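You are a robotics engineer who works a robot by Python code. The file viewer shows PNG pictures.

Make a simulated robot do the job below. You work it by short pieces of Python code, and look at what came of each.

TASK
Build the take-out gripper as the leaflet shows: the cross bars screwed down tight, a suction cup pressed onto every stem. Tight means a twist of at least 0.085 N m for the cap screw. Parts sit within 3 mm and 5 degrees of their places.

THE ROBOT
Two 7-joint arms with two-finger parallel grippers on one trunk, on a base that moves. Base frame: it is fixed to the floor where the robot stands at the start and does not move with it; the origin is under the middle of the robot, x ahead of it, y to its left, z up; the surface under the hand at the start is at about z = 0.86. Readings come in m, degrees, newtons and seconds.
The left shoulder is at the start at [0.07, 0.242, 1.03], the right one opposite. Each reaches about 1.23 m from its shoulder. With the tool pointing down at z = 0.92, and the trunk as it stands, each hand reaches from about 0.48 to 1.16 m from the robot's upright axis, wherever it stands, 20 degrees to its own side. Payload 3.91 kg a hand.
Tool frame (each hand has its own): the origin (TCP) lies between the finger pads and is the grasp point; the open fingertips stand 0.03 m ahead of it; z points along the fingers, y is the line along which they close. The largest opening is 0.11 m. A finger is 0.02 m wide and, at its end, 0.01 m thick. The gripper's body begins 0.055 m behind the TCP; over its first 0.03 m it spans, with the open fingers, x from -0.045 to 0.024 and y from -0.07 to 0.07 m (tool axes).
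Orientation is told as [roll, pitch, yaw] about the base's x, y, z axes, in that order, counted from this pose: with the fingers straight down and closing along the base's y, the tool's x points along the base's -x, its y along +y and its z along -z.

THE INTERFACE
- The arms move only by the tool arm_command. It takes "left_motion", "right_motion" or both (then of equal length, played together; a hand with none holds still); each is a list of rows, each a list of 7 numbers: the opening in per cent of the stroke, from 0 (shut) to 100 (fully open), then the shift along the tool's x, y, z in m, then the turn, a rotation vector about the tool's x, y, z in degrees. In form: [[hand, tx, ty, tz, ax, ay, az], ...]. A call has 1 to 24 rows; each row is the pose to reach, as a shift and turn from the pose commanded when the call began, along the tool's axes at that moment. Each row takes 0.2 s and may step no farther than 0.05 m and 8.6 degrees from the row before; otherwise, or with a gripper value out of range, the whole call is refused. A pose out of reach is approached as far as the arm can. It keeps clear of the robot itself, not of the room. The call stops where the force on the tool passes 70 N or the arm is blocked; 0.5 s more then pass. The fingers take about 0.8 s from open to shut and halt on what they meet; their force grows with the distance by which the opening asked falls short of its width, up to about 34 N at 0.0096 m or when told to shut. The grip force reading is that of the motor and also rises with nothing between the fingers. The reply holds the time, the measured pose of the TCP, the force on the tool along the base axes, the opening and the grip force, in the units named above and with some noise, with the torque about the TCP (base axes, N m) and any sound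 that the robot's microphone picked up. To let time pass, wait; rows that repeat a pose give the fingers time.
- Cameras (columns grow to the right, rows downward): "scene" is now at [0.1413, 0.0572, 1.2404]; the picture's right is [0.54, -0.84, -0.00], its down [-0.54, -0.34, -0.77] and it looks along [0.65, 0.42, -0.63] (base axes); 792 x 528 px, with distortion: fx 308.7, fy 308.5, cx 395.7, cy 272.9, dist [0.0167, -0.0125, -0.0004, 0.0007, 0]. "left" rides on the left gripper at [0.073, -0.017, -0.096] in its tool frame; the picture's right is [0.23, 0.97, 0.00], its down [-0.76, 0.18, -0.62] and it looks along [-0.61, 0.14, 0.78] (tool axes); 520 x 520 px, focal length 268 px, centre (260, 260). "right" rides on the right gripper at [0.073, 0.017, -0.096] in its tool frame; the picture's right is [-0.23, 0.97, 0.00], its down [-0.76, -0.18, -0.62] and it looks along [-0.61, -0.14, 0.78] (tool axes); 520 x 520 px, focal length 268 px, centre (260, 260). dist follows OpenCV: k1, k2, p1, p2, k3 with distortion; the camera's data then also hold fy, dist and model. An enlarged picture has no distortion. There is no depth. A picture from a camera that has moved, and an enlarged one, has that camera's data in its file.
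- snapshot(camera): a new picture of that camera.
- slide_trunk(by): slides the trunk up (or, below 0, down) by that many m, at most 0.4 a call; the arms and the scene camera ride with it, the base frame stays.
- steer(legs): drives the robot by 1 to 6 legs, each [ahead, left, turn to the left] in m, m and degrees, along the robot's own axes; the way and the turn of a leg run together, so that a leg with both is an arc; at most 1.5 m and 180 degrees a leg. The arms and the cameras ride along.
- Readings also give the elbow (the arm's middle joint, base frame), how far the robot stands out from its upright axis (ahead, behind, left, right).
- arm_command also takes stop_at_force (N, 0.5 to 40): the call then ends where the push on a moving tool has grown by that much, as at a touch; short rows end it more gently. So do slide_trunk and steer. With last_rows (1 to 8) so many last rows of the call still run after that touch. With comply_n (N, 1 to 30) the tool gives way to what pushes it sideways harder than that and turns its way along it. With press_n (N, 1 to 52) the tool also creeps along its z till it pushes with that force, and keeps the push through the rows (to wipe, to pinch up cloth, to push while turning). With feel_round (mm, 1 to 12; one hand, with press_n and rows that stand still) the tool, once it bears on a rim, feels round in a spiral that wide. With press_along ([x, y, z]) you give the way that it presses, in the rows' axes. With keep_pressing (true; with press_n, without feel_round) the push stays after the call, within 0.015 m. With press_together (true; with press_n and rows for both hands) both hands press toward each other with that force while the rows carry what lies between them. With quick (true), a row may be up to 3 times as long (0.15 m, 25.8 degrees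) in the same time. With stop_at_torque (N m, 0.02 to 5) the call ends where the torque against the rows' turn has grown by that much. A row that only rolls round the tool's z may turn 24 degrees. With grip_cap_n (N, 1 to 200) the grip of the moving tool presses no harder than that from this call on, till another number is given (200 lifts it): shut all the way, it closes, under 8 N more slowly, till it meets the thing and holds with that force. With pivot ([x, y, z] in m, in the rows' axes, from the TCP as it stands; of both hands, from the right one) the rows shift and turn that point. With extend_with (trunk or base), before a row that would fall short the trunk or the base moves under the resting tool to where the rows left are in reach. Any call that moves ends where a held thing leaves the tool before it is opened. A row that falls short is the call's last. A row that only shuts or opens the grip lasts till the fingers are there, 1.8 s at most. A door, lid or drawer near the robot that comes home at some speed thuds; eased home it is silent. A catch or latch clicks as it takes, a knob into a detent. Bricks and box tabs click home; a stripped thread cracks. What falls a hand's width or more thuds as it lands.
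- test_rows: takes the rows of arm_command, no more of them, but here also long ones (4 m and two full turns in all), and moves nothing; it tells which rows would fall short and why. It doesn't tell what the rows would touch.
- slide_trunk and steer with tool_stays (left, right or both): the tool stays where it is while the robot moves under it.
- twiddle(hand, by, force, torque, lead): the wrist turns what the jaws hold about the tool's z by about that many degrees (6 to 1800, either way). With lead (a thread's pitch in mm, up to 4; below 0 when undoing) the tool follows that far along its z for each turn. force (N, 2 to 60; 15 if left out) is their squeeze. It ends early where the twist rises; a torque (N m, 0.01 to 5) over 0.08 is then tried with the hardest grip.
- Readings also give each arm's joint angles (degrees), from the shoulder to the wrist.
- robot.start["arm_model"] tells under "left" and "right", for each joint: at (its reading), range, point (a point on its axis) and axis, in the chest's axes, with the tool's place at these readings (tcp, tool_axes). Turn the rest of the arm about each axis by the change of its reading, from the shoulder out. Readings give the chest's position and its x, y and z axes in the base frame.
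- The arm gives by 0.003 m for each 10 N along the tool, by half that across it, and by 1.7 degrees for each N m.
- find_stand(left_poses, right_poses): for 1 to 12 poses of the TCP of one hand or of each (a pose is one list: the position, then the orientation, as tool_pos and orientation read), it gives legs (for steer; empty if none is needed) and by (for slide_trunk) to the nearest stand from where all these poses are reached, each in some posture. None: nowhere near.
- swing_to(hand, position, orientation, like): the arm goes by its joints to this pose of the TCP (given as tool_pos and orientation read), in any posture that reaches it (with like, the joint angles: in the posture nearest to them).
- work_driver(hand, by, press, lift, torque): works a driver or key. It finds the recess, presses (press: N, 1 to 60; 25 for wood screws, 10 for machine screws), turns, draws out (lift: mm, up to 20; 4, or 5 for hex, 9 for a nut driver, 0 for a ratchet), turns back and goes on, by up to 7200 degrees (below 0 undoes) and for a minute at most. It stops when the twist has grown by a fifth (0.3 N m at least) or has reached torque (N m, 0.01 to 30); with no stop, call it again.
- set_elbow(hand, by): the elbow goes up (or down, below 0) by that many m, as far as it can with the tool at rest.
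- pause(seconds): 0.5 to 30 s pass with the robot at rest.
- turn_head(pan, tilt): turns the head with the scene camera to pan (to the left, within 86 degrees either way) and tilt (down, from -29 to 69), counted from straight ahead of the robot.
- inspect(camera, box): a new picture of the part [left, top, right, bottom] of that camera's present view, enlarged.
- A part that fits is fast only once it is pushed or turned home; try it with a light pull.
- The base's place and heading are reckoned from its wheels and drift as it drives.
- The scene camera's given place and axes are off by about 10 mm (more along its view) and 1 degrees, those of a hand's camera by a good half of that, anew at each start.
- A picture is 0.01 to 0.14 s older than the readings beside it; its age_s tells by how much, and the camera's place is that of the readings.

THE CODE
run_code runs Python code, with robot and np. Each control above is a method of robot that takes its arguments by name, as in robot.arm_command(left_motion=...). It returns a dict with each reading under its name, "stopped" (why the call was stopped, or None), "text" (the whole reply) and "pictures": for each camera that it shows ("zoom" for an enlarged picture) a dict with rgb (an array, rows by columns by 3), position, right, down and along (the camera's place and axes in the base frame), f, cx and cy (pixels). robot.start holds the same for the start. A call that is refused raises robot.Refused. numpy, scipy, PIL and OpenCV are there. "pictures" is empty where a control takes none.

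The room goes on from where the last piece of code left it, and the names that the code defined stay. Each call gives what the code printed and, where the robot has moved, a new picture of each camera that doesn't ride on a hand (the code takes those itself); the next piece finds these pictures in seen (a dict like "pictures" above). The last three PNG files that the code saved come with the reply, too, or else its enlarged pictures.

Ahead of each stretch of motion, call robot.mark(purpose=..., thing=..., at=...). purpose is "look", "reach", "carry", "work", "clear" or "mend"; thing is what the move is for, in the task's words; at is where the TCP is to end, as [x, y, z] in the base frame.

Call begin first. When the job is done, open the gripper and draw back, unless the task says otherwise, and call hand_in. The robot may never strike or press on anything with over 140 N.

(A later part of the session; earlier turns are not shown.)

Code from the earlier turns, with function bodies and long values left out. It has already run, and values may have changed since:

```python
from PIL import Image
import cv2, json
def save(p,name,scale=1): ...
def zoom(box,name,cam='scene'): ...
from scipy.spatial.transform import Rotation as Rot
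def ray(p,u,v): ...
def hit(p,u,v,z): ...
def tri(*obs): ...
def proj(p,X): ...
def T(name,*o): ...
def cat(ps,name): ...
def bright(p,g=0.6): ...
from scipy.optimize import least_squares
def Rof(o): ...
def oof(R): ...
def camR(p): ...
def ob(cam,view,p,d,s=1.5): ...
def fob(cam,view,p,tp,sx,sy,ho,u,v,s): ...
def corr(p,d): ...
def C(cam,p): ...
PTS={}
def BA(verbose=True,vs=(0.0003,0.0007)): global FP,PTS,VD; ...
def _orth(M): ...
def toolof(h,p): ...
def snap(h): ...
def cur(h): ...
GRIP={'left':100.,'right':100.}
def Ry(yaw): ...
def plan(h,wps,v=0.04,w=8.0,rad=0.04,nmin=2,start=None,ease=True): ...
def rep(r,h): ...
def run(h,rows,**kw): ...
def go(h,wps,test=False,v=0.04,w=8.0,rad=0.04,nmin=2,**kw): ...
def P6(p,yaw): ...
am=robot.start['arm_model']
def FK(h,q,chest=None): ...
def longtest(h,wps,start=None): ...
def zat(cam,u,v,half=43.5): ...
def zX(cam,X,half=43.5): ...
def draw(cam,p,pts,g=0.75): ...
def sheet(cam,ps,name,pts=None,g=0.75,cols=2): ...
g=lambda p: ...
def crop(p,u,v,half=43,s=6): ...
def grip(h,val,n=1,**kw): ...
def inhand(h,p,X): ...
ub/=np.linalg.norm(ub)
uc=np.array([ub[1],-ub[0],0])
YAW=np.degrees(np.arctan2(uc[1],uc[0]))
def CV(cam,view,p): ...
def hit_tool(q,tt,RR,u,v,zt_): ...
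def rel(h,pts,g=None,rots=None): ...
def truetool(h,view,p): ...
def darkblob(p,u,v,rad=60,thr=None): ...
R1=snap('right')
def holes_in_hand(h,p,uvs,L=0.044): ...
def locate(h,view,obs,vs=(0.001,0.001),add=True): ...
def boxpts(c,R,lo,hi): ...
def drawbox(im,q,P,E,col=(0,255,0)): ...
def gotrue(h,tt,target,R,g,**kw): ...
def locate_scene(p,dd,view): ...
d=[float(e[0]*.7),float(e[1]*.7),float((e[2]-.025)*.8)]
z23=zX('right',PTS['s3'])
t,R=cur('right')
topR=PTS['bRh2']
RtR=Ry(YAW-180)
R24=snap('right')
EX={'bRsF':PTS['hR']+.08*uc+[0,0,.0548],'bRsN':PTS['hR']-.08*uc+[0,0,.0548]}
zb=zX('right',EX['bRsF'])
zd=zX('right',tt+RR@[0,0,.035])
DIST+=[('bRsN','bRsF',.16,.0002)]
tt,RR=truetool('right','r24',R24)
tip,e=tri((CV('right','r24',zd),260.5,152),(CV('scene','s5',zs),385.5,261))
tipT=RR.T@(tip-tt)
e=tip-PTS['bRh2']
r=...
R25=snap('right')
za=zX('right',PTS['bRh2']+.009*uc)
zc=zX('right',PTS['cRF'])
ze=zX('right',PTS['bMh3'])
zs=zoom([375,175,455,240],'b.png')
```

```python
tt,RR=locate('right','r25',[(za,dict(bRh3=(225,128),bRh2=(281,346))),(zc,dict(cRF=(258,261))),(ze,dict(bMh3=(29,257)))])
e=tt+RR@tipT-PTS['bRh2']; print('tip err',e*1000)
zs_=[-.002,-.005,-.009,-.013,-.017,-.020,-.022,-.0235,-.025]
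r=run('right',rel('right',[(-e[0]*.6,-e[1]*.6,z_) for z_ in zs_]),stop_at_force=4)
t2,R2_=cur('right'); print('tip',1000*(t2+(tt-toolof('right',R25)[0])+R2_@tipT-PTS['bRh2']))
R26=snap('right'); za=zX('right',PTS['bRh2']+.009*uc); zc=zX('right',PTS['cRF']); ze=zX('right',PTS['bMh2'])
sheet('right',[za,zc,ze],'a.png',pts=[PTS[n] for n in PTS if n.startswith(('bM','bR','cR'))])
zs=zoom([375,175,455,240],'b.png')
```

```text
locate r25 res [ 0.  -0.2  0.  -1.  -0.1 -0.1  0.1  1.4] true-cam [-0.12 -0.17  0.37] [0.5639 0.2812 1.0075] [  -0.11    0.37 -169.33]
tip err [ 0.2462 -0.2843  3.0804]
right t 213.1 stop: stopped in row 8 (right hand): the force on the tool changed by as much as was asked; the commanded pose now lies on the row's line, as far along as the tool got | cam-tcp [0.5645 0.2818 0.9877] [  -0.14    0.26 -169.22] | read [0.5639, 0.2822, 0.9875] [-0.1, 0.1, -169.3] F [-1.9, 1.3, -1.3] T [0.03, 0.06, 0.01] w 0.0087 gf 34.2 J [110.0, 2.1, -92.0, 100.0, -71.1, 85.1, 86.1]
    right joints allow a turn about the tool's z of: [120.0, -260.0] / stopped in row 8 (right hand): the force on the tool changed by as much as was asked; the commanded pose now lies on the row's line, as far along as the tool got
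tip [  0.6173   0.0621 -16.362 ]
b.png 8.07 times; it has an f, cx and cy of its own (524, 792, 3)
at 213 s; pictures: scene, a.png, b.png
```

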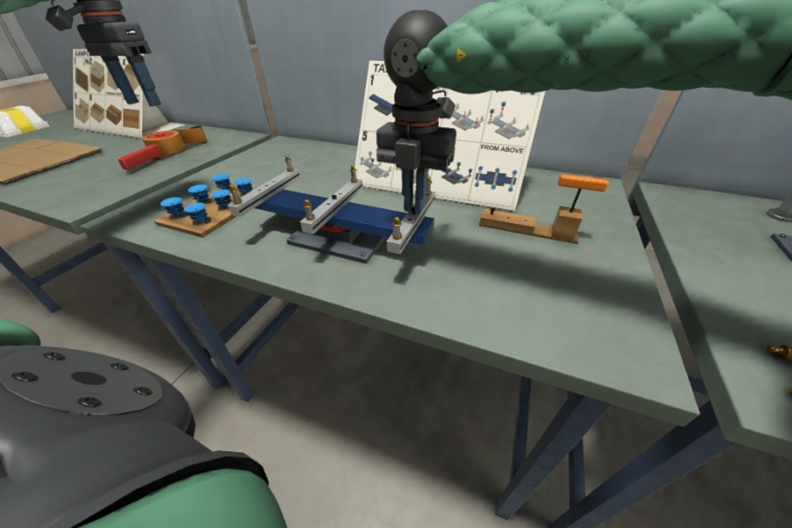

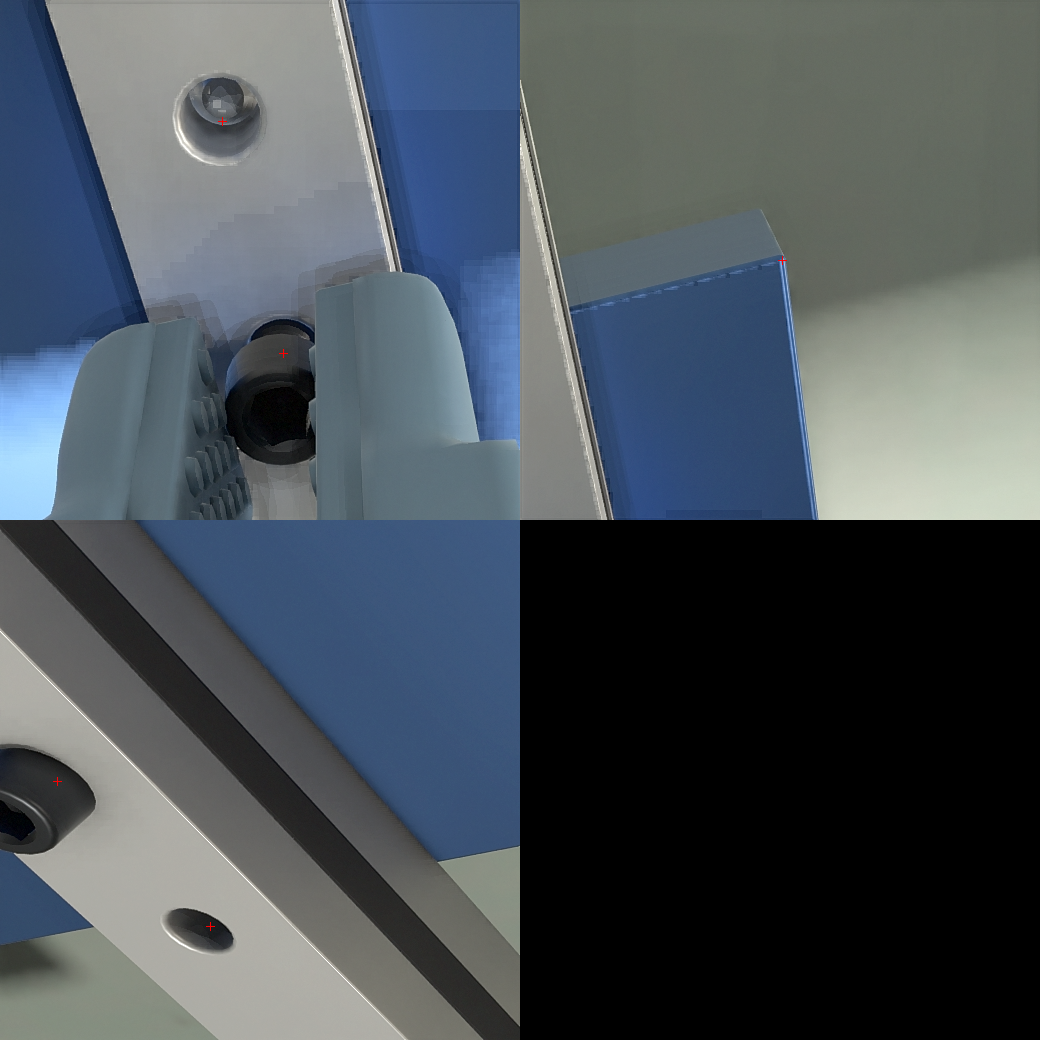

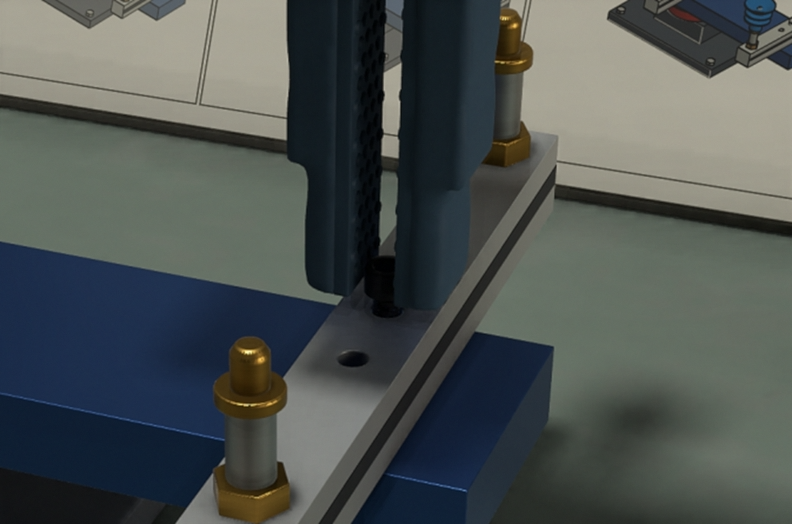

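```python
robot.mark(purpose='work',thing='cap screw',at=[float(x) for x in PTS['bRh2']+[0,0,.032]])
r=run('right',rel('right',[(0.0002,0.0002,-0.0018),(0.0003,0.0003,-0.0032)]))
if abs(r['right_ft_force'][2])<9:
    r=robot.twiddle(hand='right',by=1800,force=15,torque=0.2,lead=0.9); rep(r,'right')
    GRIP['right']=r['right_width']/0.11*100
R27=snap('right'); tt,RR=toolof('right',R27); za=zX('right',tt+RR@[0,0,.03]); sheet('right',[R27,za],'a.png',pts=[PTS[n] for n in PTS if n.startswith(('bM','bR','bolt'))])
zs=zoom([375,175,455,240],'b.png')
```

```text
right t 213.7 stop: None | cam-tcp [0.5645 0.2817 0.9878] [  -0.15    0.31 -169.26] | read [0.5639, 0.2822, 0.9874] [-0.1, 0.2, -169.3] F [-2.6, 2.0, 8.5] T [-0.01, 0.06, 0.0] w 0.0087 gf 33.4 J [109.9, 2.1, -92.0, 99.9, -71.1, 85.1, 86.1]
    right joints allow a turn about the tool's z of: [120.0, -260.0]
right t 279.6 stop: None | cam-tcp [0.5647 0.2814 0.9832] [ 0.1  -0.1  89.97] | read [0.5634, 0.2827, 0.9843] [0.0, -0.2, 90.0] F [0.2, -0.8, 0.0] T [-0.01, 0.03, -0.01] w 0.0168 gf 0.0 J [132.9, -3.3, -114.2, 100.1, -47.1, 62.6, 173.1]
    fingers rolled: 1180.0 / strokes: 8
b.png 8.07 times; it has an f, cx and cy of its own (524, 792, 3)
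at 280 s; pictures: scene, a.png, b.png
```

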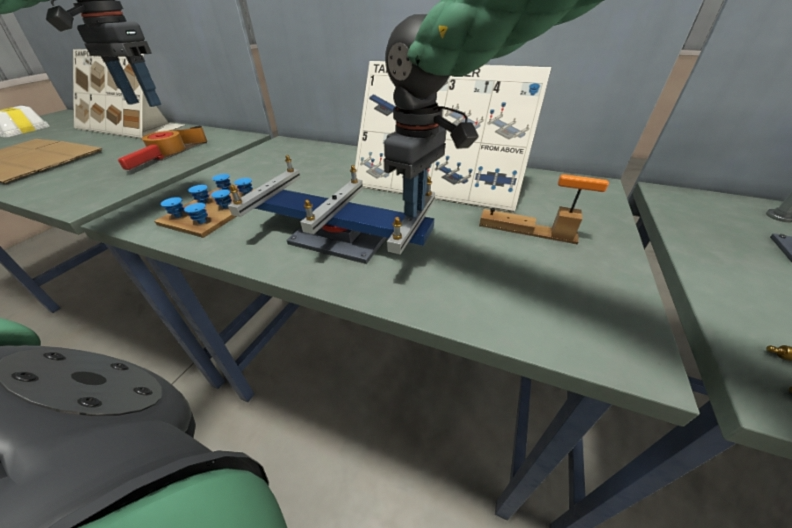

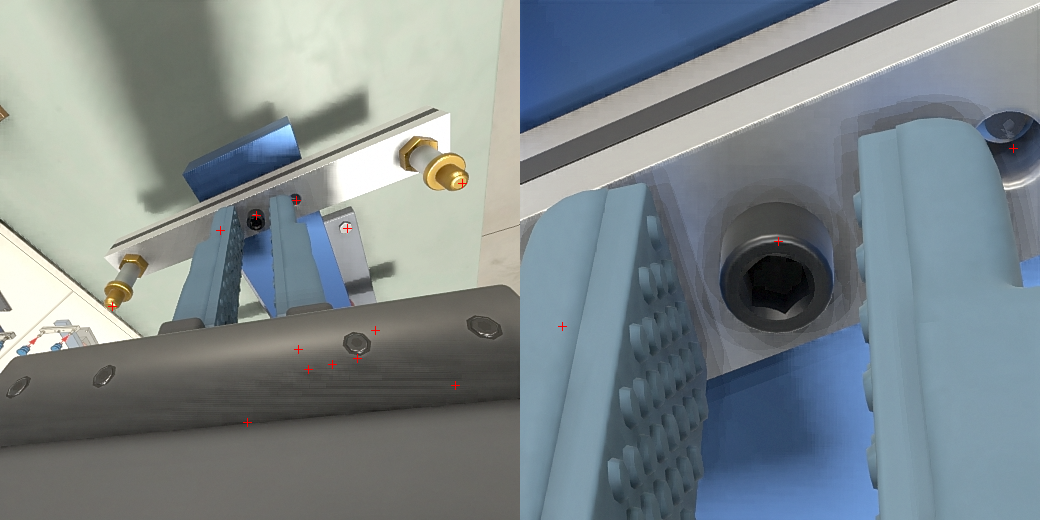

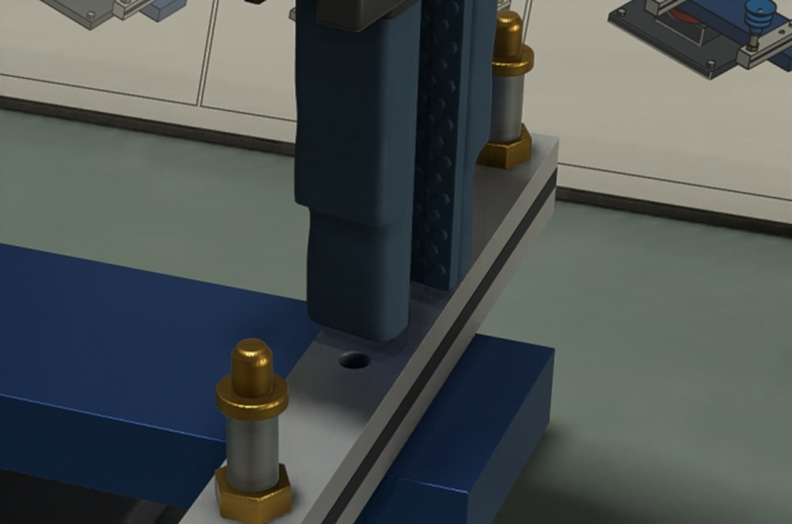

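```python
r=robot.twiddle(hand='right',by=1200,force=15,torque=0.2,lead=1.0); rep(r,'right')
GRIP['right']=r['right_width']/0.11*100
R28=snap('right'); tt,RR=toolof('right',R28); za=zX('right',tt+RR@[0,0,.03]); sheet('right',[R28,za],'a.png',pts=[PTS[n] for n in PTS if n.startswith(('bM','bR','bolt'))])
zs=zoom([375,175,455,240],'b.png')
```

```text
right t 347.7 stop: None | cam-tcp [0.5647 0.2842 0.981 ] [ 0.42 -0.19 89.27] | read [0.5649, 0.2848, 0.981] [0.4, -0.3, 89.3] F [0.5, 0.2, 0.3] T [0.0, 0.01, -0.02] w 0.0156 gf 0.0 J [133.5, -4.0, -115.1, 99.7, -45.7, 61.8, 172.8]
    fingers rolled: 1080.0 / strokes: 7
b.png 8.07 times; it has an f, cx and cy of its own (524, 792, 3)
at 348 s; pictures: scene, a.png, b.png
```

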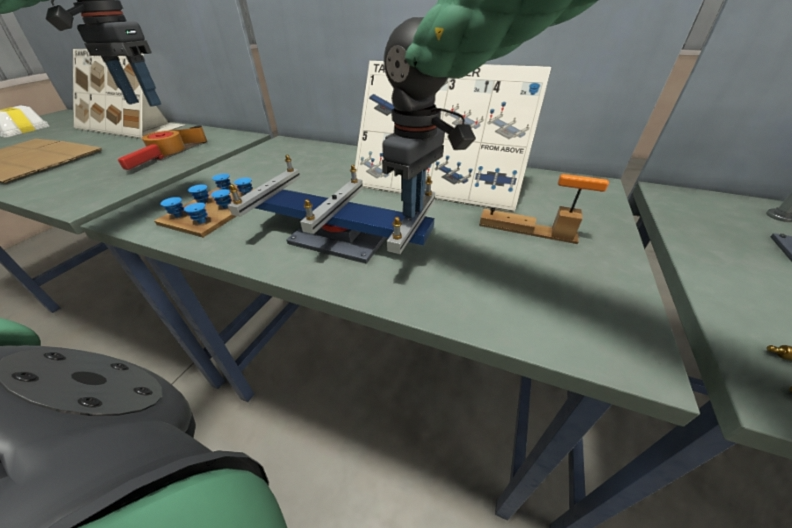

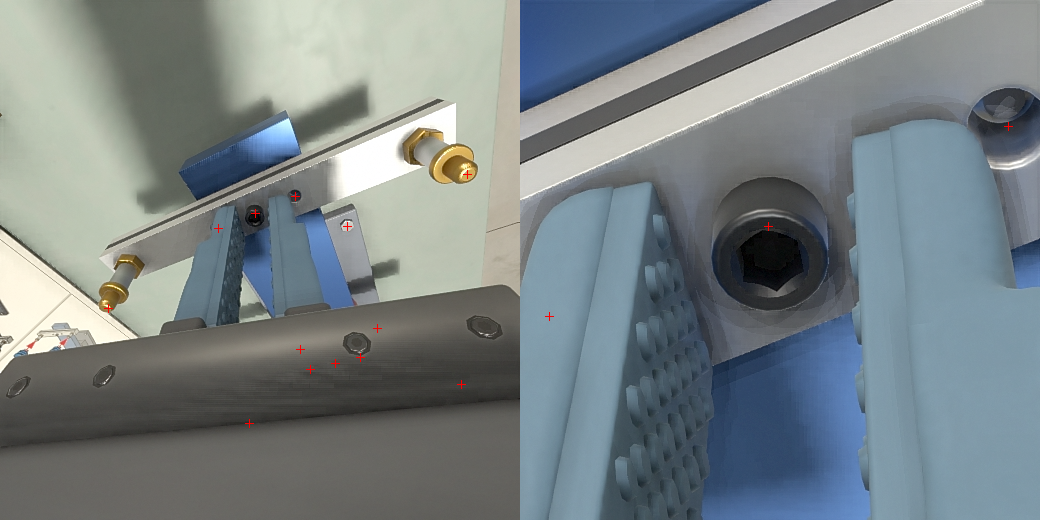

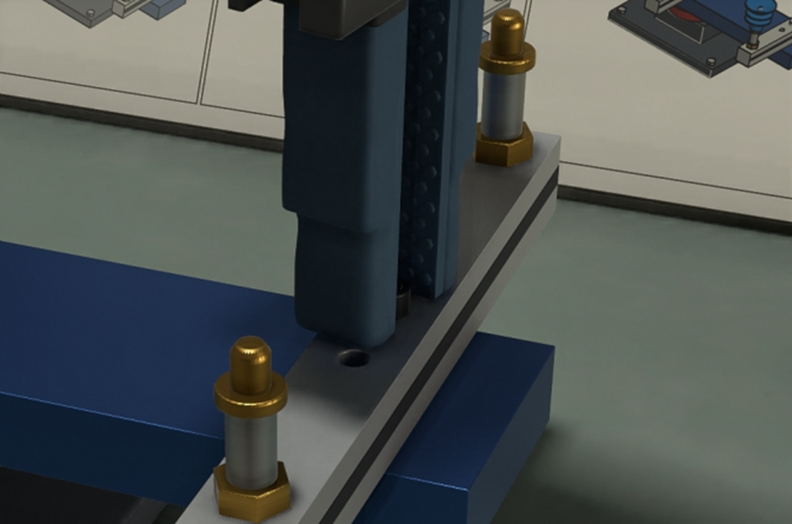

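```python
zb=zX('right',PTS['bRsN']); zc=zX('right',PTS['bRsF']); zd=zX('right',PTS['bolt1']); ze=zX('right',PTS['bRh1'])
sheet('right',[zb,zc,zd,ze],'a.png',pts=[PTS[n] for n in PTS if n.startswith(('bR','bolt','pR'))])
```

```text
at 348 s; pictures: a.png
```

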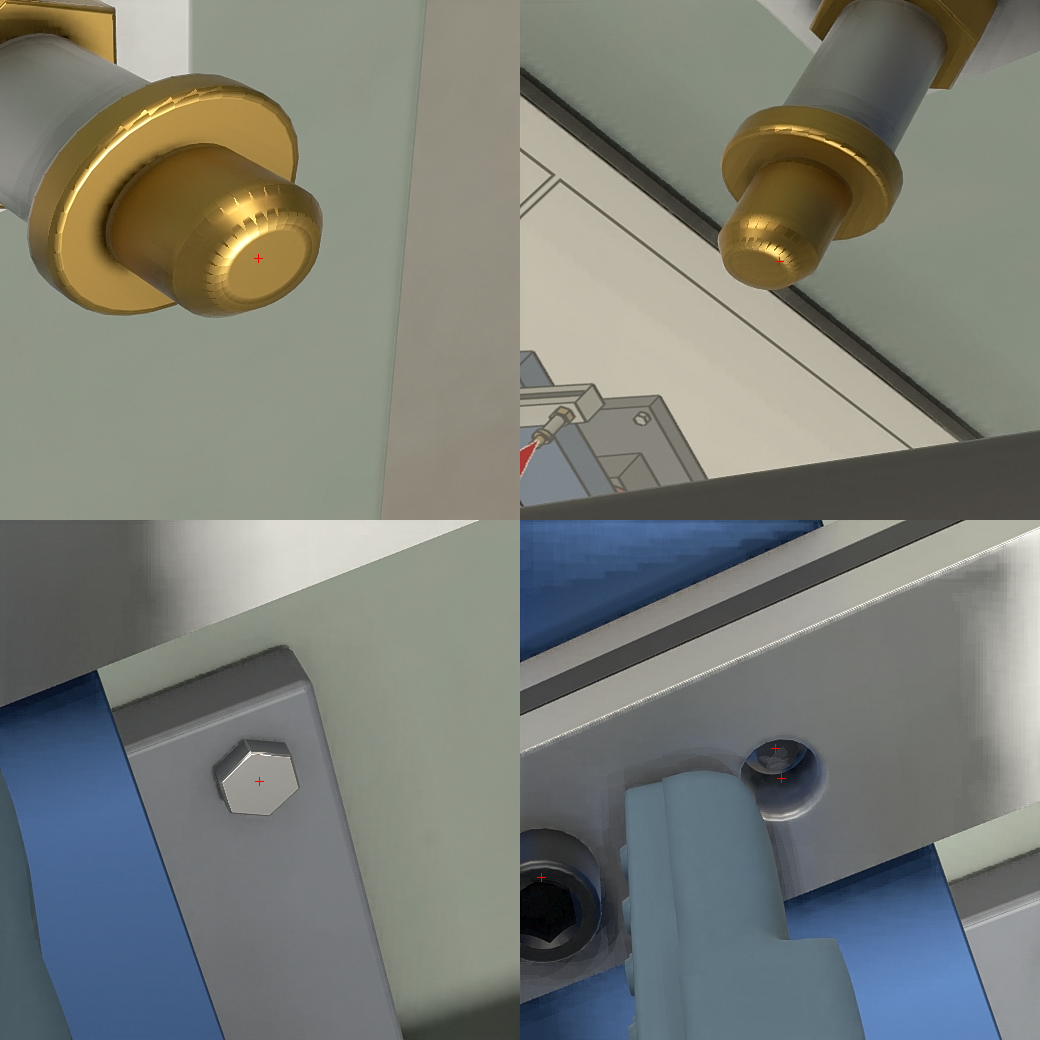

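```python
tt,RR=locate('right','r28',[(zd,dict(bolt1=(259.5,264))),(ze,dict(pRN=(257,237),bRh1=(264,259)))],add=False)
q=CV('right','r28',za); print([ (hz,proj(q,PTS['hR']+[0,0,.02+hz]).round(0)) for hz in (.005,.006,.007,.008)])
e=tt+RR@[0,0,.028]-PTS['hR']; print('axis err',e*1000,'tips over bar',1000*((tt+RR@[0,0,.03])[2]-PTS['bRh2'][2]))
```

```text
locate r28 res [ 0.2 -0.2  0.3 -4.  -0.5  3.9] true-cam [ 0.15 -0.6   0.17] [0.5649 0.2836 0.9812] [ 0.43 -0.18 89.27]
[(0.005, array([255., 259.])), (0.006, array([255., 265.])), (0.007, array([254., 271.])), (0.008, array([254., 277.]))]
axis err [ 0.0971  1.7256 23.9731] tips over bar 1.9855671121692398
at 348 s; pictures: none, as the robot has not moved
```

```python
rows=rel('right',[(0,-0.0015,0.0002)]*7,rots=[(0,0,-a) for a in (8,30,53,76,99,120,135)])
r=run('right',rows)
R29=snap('right'); tt,RR=toolof('right',R29); print(1000*(tt+RR@[0,0,.028]-PTS['hR']))
r=robot.twiddle(hand='right',by=240,force=30,torque=0.2,lead=0.1); rep(r,'right')
GRIP['right']=r['right_width']/0.11*100
R30=snap('right'); tt,RR=toolof('right',R30); za=zX('right',tt+RR@[0,0,.03]); sheet('right',[R30,za],'a.png',pts=[PTS[n] for n in PTS if n.startswith(('bM','bR','bolt'))])
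zs=zoom([375,175,455,240],'b.png')
```

```text
right t 349.7 stop: None | cam-tcp [0.5643 0.2824 0.9794] [  -0.63   -0.16 -135.59] | read [0.5633, 0.2822, 0.9805] [-0.6, -0.3, -135.5] F [1.0, 0.2, 0.6] T [-0.01, 0.06, -0.02] w 0.0156 gf 0.1 J [115.6, 1.5, -98.1, 99.9, -65.4, 78.6, 49.8]
    right joints allow a turn about the tool's z of: [150.0, -220.0]
[-0.5232  0.637  22.1848]
right t 368.0 stop: None | cam-tcp [0.5657 0.2814 0.9813] [ -0.41  -0.3  164.43] | read [0.5649, 0.2819, 0.9809] [-0.5, -0.5, 164.3] F [0.3, 0.7, -0.8] T [0.03, -0.02, -0.05] w 0.0158 gf 0.0 J [117.0, 1.5, -99.3, 100.2, -64.5, 76.9, 109.2]
    fingers rolled: 240.0 / strokes: 3
b.png 8.07 times; it has an f, cx and cy of its own (524, 792, 3)
at 368 s; pictures: scene, a.png, b.png
```

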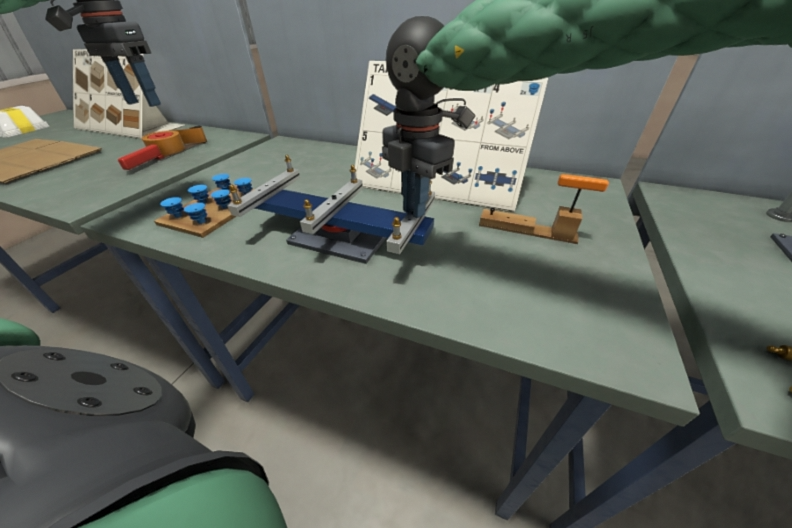

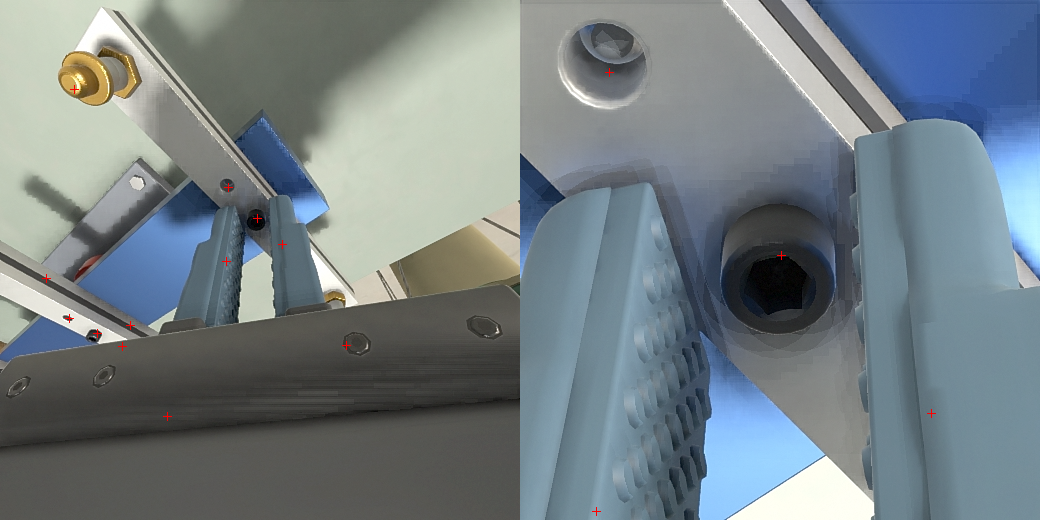

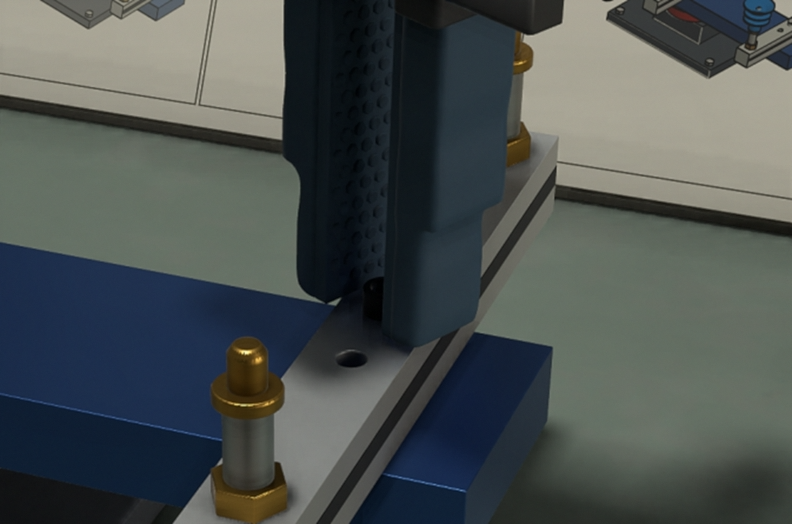

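```python
import glob,os
fs=sorted(glob.glob('*zoom*.png'),key=os.path.getmtime); print(fs[-16:])
im=Image.open(fs[-1]); print(im.info)
```

```text
[]
Traceback (most recent call last):
  File "code75", line 4, in <module>
    im=Image.open(fs[-1]); print(im.info)
                  ~~^^^^
IndexError: list index out of range
at 368 s; pictures: none, as the robot has not moved
```

```python
def rect(q,c,half=0.008,n=400,g=0.45):
    xs=np.linspace(-half,half,n); X,Y=np.meshgrid(xs,xs)
    P=np.array(c)+X[...,None]*(-ub)+Y[...,None]*(-uc)
    d=P-q['position']; zz=d@q['along']; u=q['cx']+q['f']*(d@q['right'])/zz; v=q['cy']+q['f']*(d@q['down'])/zz
    im=cv2.remap(q['rgb'],u.astype(np.float32),v.astype(np.float32),cv2.INTER_CUBIC)
    return (255*np.clip(im/140.,0,1)**g).astype(np.uint8)
c=PTS['hR']+[0,0,.026]
Image.fromarray(np.hstack([rect(C('right',R27),c),rect(CV('right','r28',ze),c),rect(C('right',za),c)])).save('a.png')
```

```text
at 368 s; pictures: a.png
```

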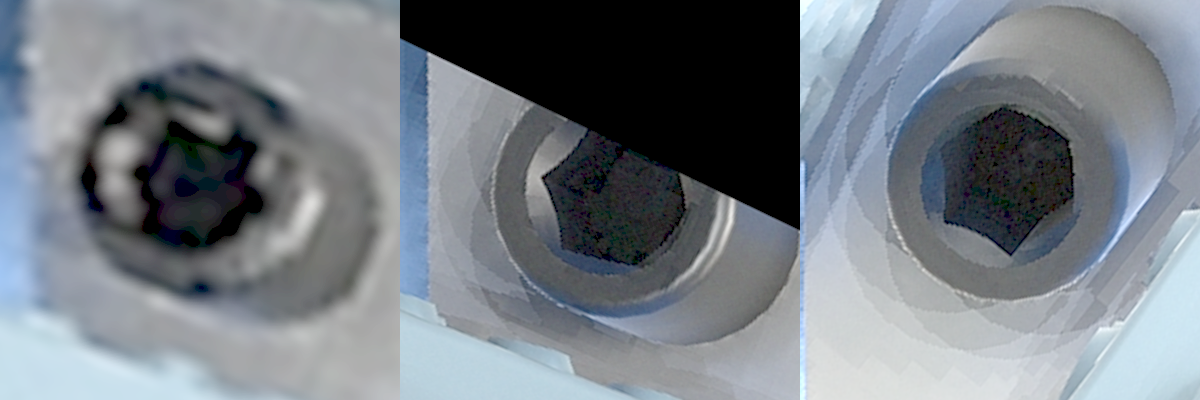

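```python
r=grip('right',0)
r=run('right',[[0,0,0,0,0,0,a] for a in (2,4,7,10,13,16,19,22,25,28)],stop_at_torque=0.14)
R31=snap('right'); tt,RR=toolof('right',R31); za=zX('right',tt+RR@[0,0,.03]); save(za,'a.png')
```

```text
right t 368.8 stop: None | cam-tcp [0.5654 0.2806 0.9803] [ -0.35  -0.48 164.49] | read [0.5641, 0.2829, 0.9813] [-0.4, -0.5, 164.5] F [0.6, 0.8, -0.3] T [-0.01, 0.02, 0.02] w 0.0088 gf 34.2 J [117.0, 1.5, -99.4, 100.1, -64.4, 77.0, 109.2]
    right joints allow a turn about the tool's z of: [90.0, -280.0]
right t 372.4 stop: None | cam-tcp [0.5658 0.2816 0.979 ] [  0.19  -0.35 136.45] | read [0.5643, 0.2826, 0.9813] [0.2, -0.5, 136.5] F [-0.2, -3.9, -0.6] T [-0.04, 0.01, 0.03] w 0.0085 gf 33.6 J [120.4, 0.7, -102.7, 99.9, -60.9, 73.9, 135.3]
    right joints allow a turn about the tool's z of: [60.0, -310.0]
at 372 s; pictures: scene, a.png
```

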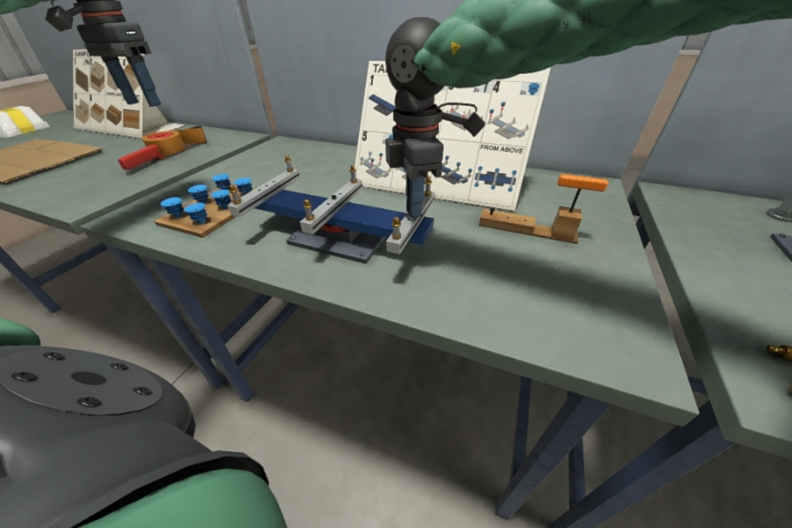

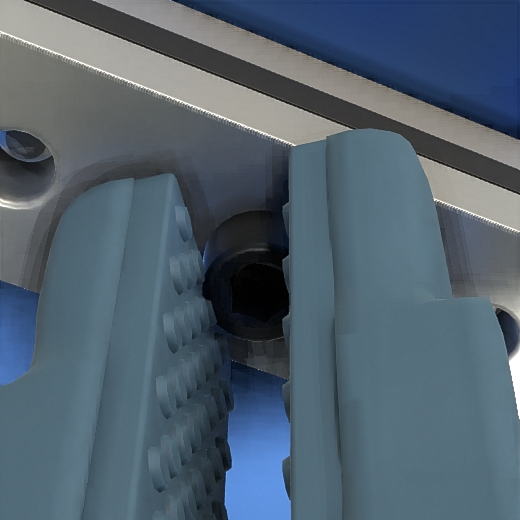

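```python
def rect(q,c,half=0.008,n=400,g=0.45,top=140.):
    xs=np.linspace(-half,half,n); X,Y=np.meshgrid(xs,xs)
    P=np.array(c)+X[...,None]*(-ub)+Y[...,None]*(-uc)
    d=P-q['position']; zz=d@q['along']; u=q['cx']+q['f']*(d@q['right'])/zz; v=q['cy']+q['f']*(d@q['down'])/zz
    im=cv2.remap(q['rgb'],u.astype(np.float32),v.astype(np.float32),cv2.INTER_CUBIC)
    return (255*np.clip(im/top,0,1)**g).astype(np.uint8)
def avgzoom(cam,X,n=6,half=43.5):
    ps=[zX(cam,X,half) for i in range(n)]; q=dict(ps[0]); q['rgb']=np.mean([p['rgb'] for p in ps],axis=0).astype(np.float32); return q
z31=avgzoom('right',tt+RR@[0,0,.03])
Image.fromarray(rect(C('right',z31),c,n=600,g=0.8,top=50)).save('a.png')
zs=zoom([390,195,440,228],'b.png'); zs2=zoom([310,180,360,213],'c.png')
print(r['text'])
```

```text
b.png 14.61 times; it has an f, cx and cy of its own (524, 792, 3)
c.png 14.61 times; it has an f, cx and cy of its own (524, 792, 3)
time_s: 372.4
left_tool_pos: [0.4585, 0.8606, 1.1094]
left_orientation: [-0.1, -0.4, 10.7]
left_ft_force: [0.6, 1.7, 0.1]
left_wrist_torque: [0.01, 0.0, -0.02]
left_width: 0.0563
left_gripper_force: 0.1
left_joint angles: [36.0, 115.2, -28.3, 92.7, 110.7, -98.1, 1.5]
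left_elbow: [-0.0286, 0.7399, 1.2194]
right_tool_pos: [0.5643, 0.2826, 0.9813]
right_orientation: [0.2, -0.5, 136.5]
right_ft_force: [-0.2, -3.9, -0.6]
right_wrist_torque: [-0.04, 0.01, 0.03]
right_width: 0.0085
right_gripper_force: 33.6
right_joint angles: [120.4, 0.7, -102.7, 99.9, -60.9, 73.9, 135.3]
right_elbow: [0.5413, -0.2155, 1.2906]
right joints allow a turn about the tool's z of: [60.0, -310.0]
trunk travel left (down, up): [-0.472, 0.468]
robot x, y, heading: [-0.0022, -0.0007, 0.3]
stands out: [0.651, 0.27, 0.919, 0.309]
chest position: [0.0045, 0.0062, 1.025]
chest axes: [[1.0, 0.0, -0.0063], [0.0, 1.0, -0.0059], [0.0063, 0.0059, 1.0]]
head pan, tilt: [32.5, 38.9]
at 372 s; pictures: a.png, b.png, c.png
```

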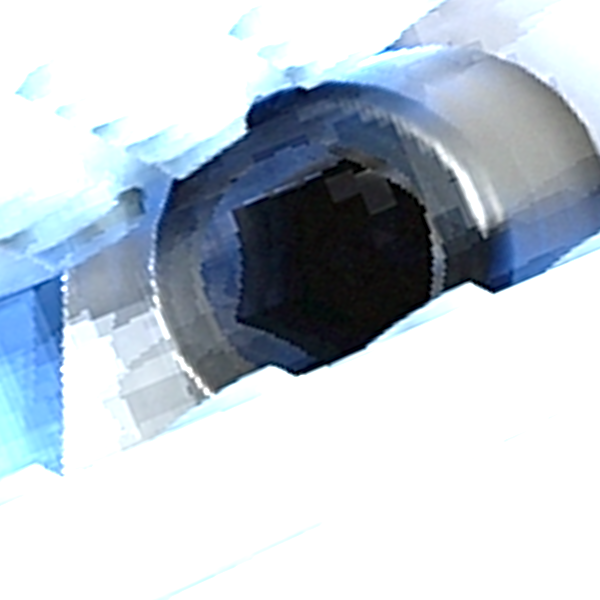

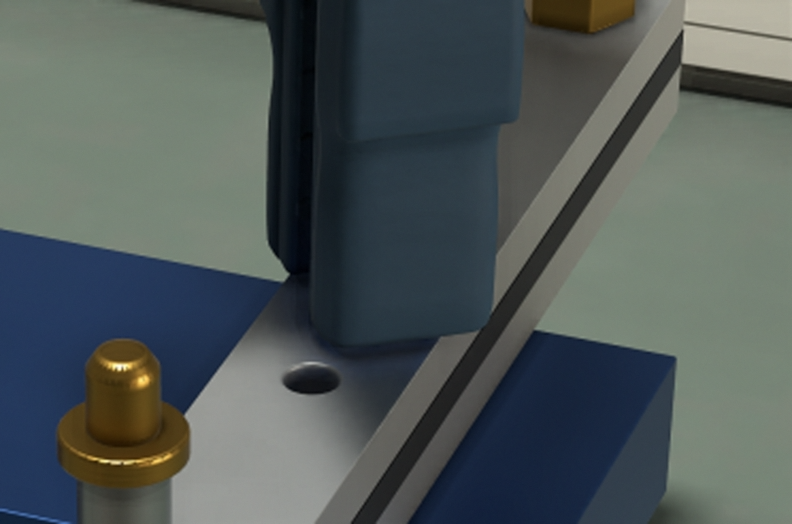

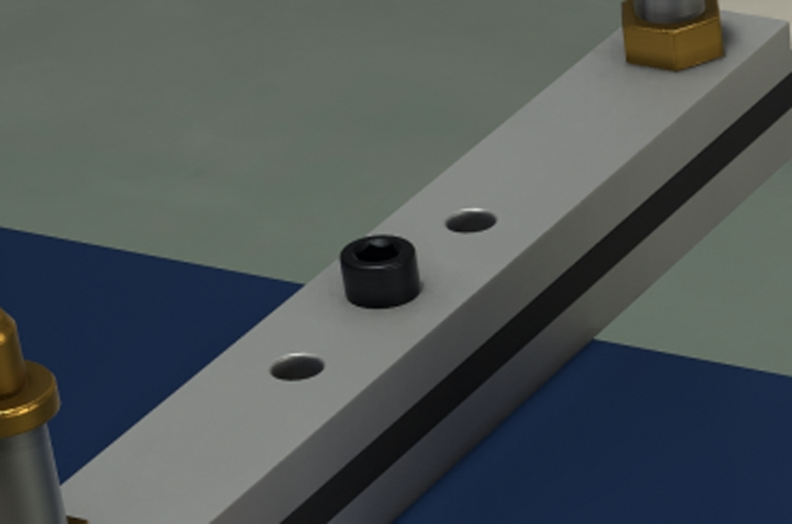

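```python
def rowsto(h,wps):
    t0,Rc=cur(h); return [[50.]+[float(x) for x in Rc.T@(np.array(p)-t0)]+[float(x) for x in Rot.from_matrix(Rc.T@R).as_rotvec(degrees=True)] for p,R in wps]
def both(Lw,Rw): print(robot.test_rows(left_motion=rowsto('left',Lw),right_motion=rowsto('right',Rw))['text'])
K=PTS['keyhole']; tl,Rl=cur('left'); s=PTS['s1']
park=((0.52,-0.27,1.10),Ry(-150))
Lw=[(tl,Rl),(tl,Rl),((s[0],s[1],1.07),Ry(10.7)),((s[0],s[1],.92),Ry(10.7)),((s[0],s[1],1.07),Ry(10.7))]
Rw=[((.564,.28,1.08),Ry(150))]+[park]*4
both(Lw,Rw)
Lw=[(tl,Rl),(tl,Rl),((K[0],K[1],1.1),Ry(-79.3)),((K[0],K[1],.995),Ry(-79.3)),((K[0],K[1],1.12),Ry(-79.3))]
both(Lw,Rw)
Lw=[(tl,Rl),(tl,Rl),((.505,.596,1.08),Ry(-79.3)),((.5345,.439,1.08),Ry(-79.3)),((.5645,.282,1.08),Ry(-79.3))]
both(Lw,Rw)
```

```text
every row is in reach
left hand would fall short: row 3, 4, 5 (row 3: joint 1, 2 at its end (1 is at the shoulder); short by 0.038 m and 4.0 degrees; another posture of the arm reaches the last pose; with extend_with the robot looks for a place from which the rows are in reach)
every row is in reach
at 372 s; pictures: scene
```

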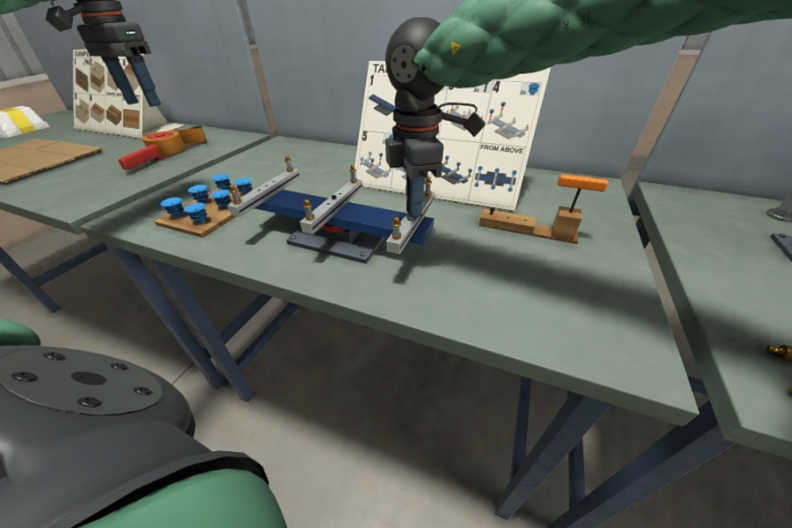

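```python
def IK(h,p,R,q0,chest=None,base=(0,0,0),dz=0):
    lo,hi=np.array(am[h]['range']).T
    Rb=Rot.from_euler('z',base[2],degrees=True).as_matrix()
    pp=Rb.T@(np.array(p)-[base[0],base[1],dz]); RR_=Rb.T@R
    mid=(lo+hi)/2; half=(hi-lo)/2
    def res(q):
        t,Rq,_=FK(h,q); m=np.minimum(q-lo,hi-q)
        return np.concatenate([(t-pp)*1000,Rot.from_matrix(RR_.T@Rq).as_rotvec()*300,0.08*np.maximum(0,30-m),0.003*(q-q0)])
    s_=least_squares(res,np.clip(q0,lo+.1,hi-.1),bounds=(lo,hi),max_nfev=80)
    q=s_.x; t,Rq,pts=FK(h,q)
    return q.round(0),round(float(np.linalg.norm(t-pp)),3),round(float(np.minimum(q-lo,hi-q).min()),0),(Rb@pts[3]+[base[0],base[1],dz]).round(2)
qL=np.array([-32.1,118.4,24.8,113.5,108.3,-70.9,-45.9]); qR=np.array([105.4,6.2,-86.9,102.9,-74.3,90.9,0.])
tg={'key':(K[0],K[1],.995),'keyup':(K[0],K[1],1.1),'L':(.505,.596,1.08),'M':(.5345,.439,1.08),'R':(.5645,.282,1.08)}
for h,q0,opts in (('left',qL,[((0,0,0),0),((0,0,0),.1),((0,0,0),-.1),((0,0,-8),0),((0,-.08,0),0)]),('right',qR,[((0,.13,0),0),((0,0,12),0),((0,0,15),0)])):
    for b,dz in opts:
        print(h,b,dz)
        for n,p in tg.items(): print('   ',n,IK(h,p,Ry(-79.3),q0,base=b,dz=dz))
```

```text
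left (0, 0, 0) 0
    key (array([-66., 147.,  75.,  99., 109., -83., -17.]), 0.021, 0.0, array([0.51, 0.51, 1.21]))
    keyup (array([-66., 147.,  85.,  95., 111., -93., -17.]), 0.024, 0.0, array([0.5 , 0.5 , 1.22]))
    L (array([ 19., 119., -11., 117., 119., -87., -61.]), 0.0, 27.0, array([0.02, 0.72, 1.28]))
    M (array([ -3., 118.,  17., 123., 120., -86., -42.]), 0.0, 21.0, array([0.12, 0.72, 1.29]))
    R (array([-36., 122.,  56., 124., 120., -88., -22.]), 0.0, 20.0, array([0.27, 0.68, 1.27]))
left (0, 0, 0) 0.1
    key (array([-66., 147.,  65., 103., 107., -72., -16.]), 0.032, 0.0, array([0.51, 0.51, 1.31]))
    keyup (array([-66., 147.,  75.,  99., 109., -83., -17.]), 0.021, 0.0, array([0.51, 0.51, 1.31]))
    L (array([ 18., 117., -19., 121., 113., -77., -60.]), 0.0, 23.0, array([0.03, 0.73, 1.37]))
    M (array([-13., 109.,  21., 128., 109., -85., -37.]), 0.0, 16.0, array([0.14, 0.75, 1.3 ]))
    R (array([-38., 122.,  48., 129., 112., -78., -20.]), 0.0, 15.0, array([0.28, 0.69, 1.36]))
left (0, 0, 0) -0.1
    key (array([-66., 147.,  84.,  95., 111., -93., -17.]), 0.024, 0.0, array([0.5 , 0.51, 1.12]))
    keyup (array([-63., 147.,  90.,  92., 113., -99., -18.]), 0.039, 0.0, array([0.49, 0.5 , 1.15]))
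    L (array([ 17., 124.,  -4., 110., 126., -93., -65.]), 0.0, 22.0, array([0.02, 0.69, 1.23]))
    M (array([  0., 123.,  21., 117., 128., -91., -46.]), 0.0, 24.0, array([0.1 , 0.69, 1.23]))
    R (array([-25., 126.,  53., 118., 128., -92., -27.]), 0.0, 21.0, array([0.24, 0.66, 1.23]))
left (0, 0, -8) 0
    key (array([-52., 145.,  55., 101., 119., -75., -19.]), 0.0, 2.0, array([0.51, 0.46, 1.3 ]))
    keyup (array([-49., 145.,  60.,  97., 122., -84., -20.]), 0.0, 2.0, array([0.5 , 0.46, 1.32]))
    L (array([ 40., 122., -31., 119., 117., -89., -62.]), 0.0, 25.0, array([0.02, 0.71, 1.26]))
    M (array([ 21., 118.,  -7., 126., 121., -87., -43.]), 0.0, 18.0, array([0.11, 0.71, 1.28]))
    R (array([-14., 118.,  33., 128., 122., -86., -23.]), 0.0, 16.0, array([0.26, 0.68, 1.29]))
left (0, -0.08, 0) 0
    key (array([-55., 147.,  58.,  99., 118., -76., -25.]), 0.0, 0.0, array([0.47, 0.43, 1.29]))
    keyup (array([-52., 147.,  64.,  94., 121., -85., -27.]), 0.0, 0.0, array([0.45, 0.43, 1.31]))
    L (array([ 22., 119., -18., 110., 117., -87., -71.]), 0.0, 28.0, array([0.01, 0.64, 1.28]))
    M (array([  7., 118.,   4., 119., 119., -86., -52.]), 0.0, 25.0, array([0.08, 0.64, 1.29]))
    R (array([-21., 119.,  38., 123., 120., -87., -33.]), 0.0, 21.0, array([0.2 , 0.62, 1.28]))
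right (0, 0.13, 0) 0
    key (array([ 114.,   32., -106.,   97.,  -70.,   85.,  -39.]), 0.0, 30.0, array([ 0.51, -0.37,  1.22]))
    keyup (array([ 127.,   28., -114.,   92.,  -58.,   85.,  -45.]), 0.0, 30.0, array([ 0.47, -0.34,  1.31]))
    L (array([121., -19., -92.,  76., -59.,  86.,  -8.]), 0.0, 4.0, array([0.5 , 0.1 , 1.29]))
    M (array([119.,  -2., -92.,  95., -61.,  85.,  -6.]), 0.0, 21.0, array([ 0.54, -0.06,  1.29]))
    R (array([120.,  15., -95., 107., -61.,  85., -11.]), 0.0, 30.0, array([ 0.53, -0.22,  1.3 ]))
right (0, 0, 12) 0
    key (array([ 115.,   35., -107.,   99.,  -70.,   85.,  -29.]), 0.0, 30.0, array([ 0.59, -0.41,  1.22]))
    keyup (array([ 128.,   31., -115.,   94.,  -58.,   85.,  -34.]), 0.0, 30.0, array([ 0.55, -0.39,  1.31]))
    L (array([119., -22., -97.,  60., -58.,  89.,  -9.]), 0.0, 1.0, array([0.49, 0.1 , 1.26]))
    M (array([119.,  -3., -96.,  85., -61.,  86.,  -3.]), 0.0, 20.0, array([ 0.57, -0.06,  1.29]))
    R (array([120.,  14., -97., 102., -61.,  85.,  -4.]), 0.0, 30.0, array([ 0.59, -0.22,  1.3 ]))
right (0, 0, 15) 0
    key (array([ 116.,   39., -108.,  101.,  -70.,   85.,  -28.]), 0.0, 30.0, array([ 0.6 , -0.41,  1.22]))
    keyup (array([ 130.,   35., -117.,   96.,  -59.,   85.,  -33.]), 0.0, 30.0, array([ 0.56, -0.39,  1.31]))
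    L (array([118., -18., -97.,  63., -59.,  89.,  -7.]), 0.0, 5.0, array([0.51, 0.1 , 1.26]))
    M (array([119.,   0., -97.,  87., -61.,  86.,  -2.]), 0.0, 23.0, array([ 0.58, -0.06,  1.29]))
    R (array([121.,  17., -98., 103., -61.,  85.,  -3.]), 0.0, 30.0, array([ 0.6 , -0.22,  1.3 ]))
at 372 s; pictures: none, as the robot has not moved
```

```python
tgR={'s1':((s[0],s[1],.92),10.7),'key':((K[0],K[1],.995),-79.3),'keyup':((K[0],K[1],1.1),-79.3),'Ls':((.505,.596,.98),-79.3),'L':((.505,.596,1.09),-79.3),'R':((.5645,.282,1.08),-79.3)}
tgL={'c0':(.395,.794,.92),'c4':(.533,.82,.92),'LN':(.427,.5815,1.02),'MN':(.456,.424,1.02),'RN':(.486,.267,1.02),'RF':(.643,.297,1.02),'RFup':(.643,.297,1.08)}
qL0=np.array([18.9,108.5,-8.8,123.4,110.1,-88.8,39.6])
for b in ((0,.17,0),(-.02,.18,0),(-.02,.13,6),(0,.1,10),(-.03,.2,0)):
    print(b,'R:',{n:IK('right',p,Ry(y),qR,base=b)[1:3] for n,(p,y) in tgR.items()})
    print('     L:',{n:IK('left',p,Ry(10.7),qL0,base=b)[1:3] for n,p in tgL.items()})
for b in ((0,0,-12),(0,-.03,-10),(0,0,-15)):
    print(b,'L:',{n:IK('left',p,Ry(y),qL,base=b)[1:3] for n,(p,y) in tgR.items()})
    print('     L:',{n:IK('left',p,Ry(10.7),qL0,base=b)[1:3] for n,p in tgL.items()})
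```

```text
(0, 0.17, 0) R: {'s1': (0.0, 30.0), 'key': (0.0, 30.0), 'keyup': (0.0, 30.0), 'Ls': (0.0, 8.0), 'L': (0.0, 9.0), 'R': (0.0, 30.0)}
     L: {'c0': (0.0, 14.0), 'c4': (0.0, 29.0), 'LN': (0.0, 5.0), 'MN': (0.0, 4.0), 'RN': (0.0, 8.0), 'RF': (0.0, 6.0), 'RFup': (0.0, 6.0)}
(-0.02, 0.18, 0) R: {'s1': (0.0, 30.0), 'key': (0.0, 30.0), 'keyup': (0.0, 30.0), 'Ls': (0.0, 10.0), 'L': (0.0, 10.0), 'R': (0.0, 30.0)}
     L: {'c0': (0.0, 15.0), 'c4': (0.0, 30.0), 'LN': (0.0, 7.0), 'MN': (0.0, 6.0), 'RN': (0.0, 6.0), 'RF': (0.0, 4.0), 'RFup': (0.0, 4.0)}
(-0.02, 0.13, 6) R: {'s1': (0.0, 30.0), 'key': (0.0, 30.0), 'keyup': (0.0, 29.0), 'Ls': (0.0, 11.0), 'L': (0.0, 10.0), 'R': (0.0, 30.0)}
     L: {'c0': (0.0, 21.0), 'c4': (0.0, 36.0), 'LN': (0.0, 11.0), 'MN': (0.0, 9.0), 'RN': (0.0, 6.0), 'RF': (0.0, 1.0), 'RFup': (0.0, 2.0)}
(0, 0.1, 10) R: {'s1': (0.0, 30.0), 'key': (0.0, 30.0), 'keyup': (0.0, 29.0), 'Ls': (0.0, 11.0), 'L': (0.0, 11.0), 'R': (0.0, 30.0)}
     L: {'c0': (0.0, 24.0), 'c4': (0.0, 32.0), 'LN': (0.0, 13.0), 'MN': (0.0, 9.0), 'RN': (0.0, 5.0), 'RF': (0.0, 1.0), 'RFup': (0.0, 1.0)}
(-0.03, 0.2, 0) R: {'s1': (0.0, 30.0), 'key': (0.0, 30.0), 'keyup': (0.0, 29.0), 'Ls': (0.0, 12.0), 'L': (0.0, 12.0), 'R': (0.0, 30.0)}
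     L: {'c0': (0.0, 14.0), 'c4': (0.0, 30.0), 'LN': (0.0, 7.0), 'MN': (0.0, 7.0), 'RN': (0.0, 4.0), 'RF': (0.0, 2.0), 'RFup': (0.0, 2.0)}
(0, 0, -12) L: {'s1': (0.0, 19.0), 'key': (0.0, 7.0), 'keyup': (0.0, 7.0), 'Ls': (0.0, 20.0), 'L': (0.0, 22.0), 'R': (0.0, 14.0)}
     L: {'c0': (0.0, 16.0), 'c4': (0.0, 30.0), 'LN': (0.0, 14.0), 'MN': (0.0, 5.0), 'RN': (0.0, 2.0), 'RF': (0.0, 21.0), 'RFup': (0.0, 24.0)}
(0, -0.03, -10) L: {'s1': (0.0, 19.0), 'key': (0.0, 7.0), 'keyup': (0.0, 7.0), 'Ls': (0.0, 23.0), 'L': (0.0, 23.0), 'R': (0.0, 16.0)}
     L: {'c0': (0.0, 19.0), 'c4': (0.0, 30.0), 'LN': (0.0, 17.0), 'MN': (0.0, 7.0), 'RN': (0.0, 3.0), 'RF': (0.0, 22.0), 'RFup': (0.0, 25.0)}
(0, 0, -15) L: {'s1': (0.0, 23.0), 'key': (0.0, 11.0), 'keyup': (0.0, 11.0), 'Ls': (0.0, 20.0), 'L': (0.0, 19.0), 'R': (0.0, 13.0)}
     L: {'c0': (0.0, 12.0), 'c4': (0.0, 26.0), 'LN': (0.0, 14.0), 'MN': (0.0, 4.0), 'RN': (0.0, 1.0), 'RF': (0.0, 19.0), 'RFup': (0.0, 22.0)}
at 372 s; pictures: none, as the robot has not moved
```

```python
S=C('scene',snap('scene')); 
print('feet',[hit(S,u,v,0) for u,v in ((248,400),(218,388),(58,312),(502,517))])
print('edge',[hit(S,u,v,0.859) for u,v in ((83,229),(300,295),(694,417))])
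q=C('right',R1); print('base rim',[hit(q,u,v,0.25) for u,v in ((125,157),(90,168),(40,150),(143,130))],[hit(q,u,v,0.05) for u,v in ((125,157),(90,168),(40,150),(143,130))])
save(R1,'a.png',2)
```

```text
feet [array([0.3426, 0.9155, 0.    ]), array([0.3083, 1.0697, 0.    ]), array([0.1055, 2.2123, 0.    ]), array([ 0.5256, -0.089 ,  0.    ])]
edge [array([0.2608, 0.9515, 0.859 ]), array([0.3682, 0.3854, 0.859 ]), array([ 0.4666, -0.1507,  0.859 ])]
base rim [array([ 0.1417, -0.1795,  0.25  ]), array([ 0.0278, -0.2206,  0.25  ]), array([-0.1008, -0.1769,  0.25  ]), array([ 0.2095, -0.1002,  0.25  ])] [array([ 0.0499, -0.2489,  0.05  ]), array([-0.0919, -0.3   ,  0.05  ]), array([-0.2518, -0.2456,  0.05  ]), array([ 0.1343, -0.1502,  0.05  ])]
at 372 s; pictures: a.png
```

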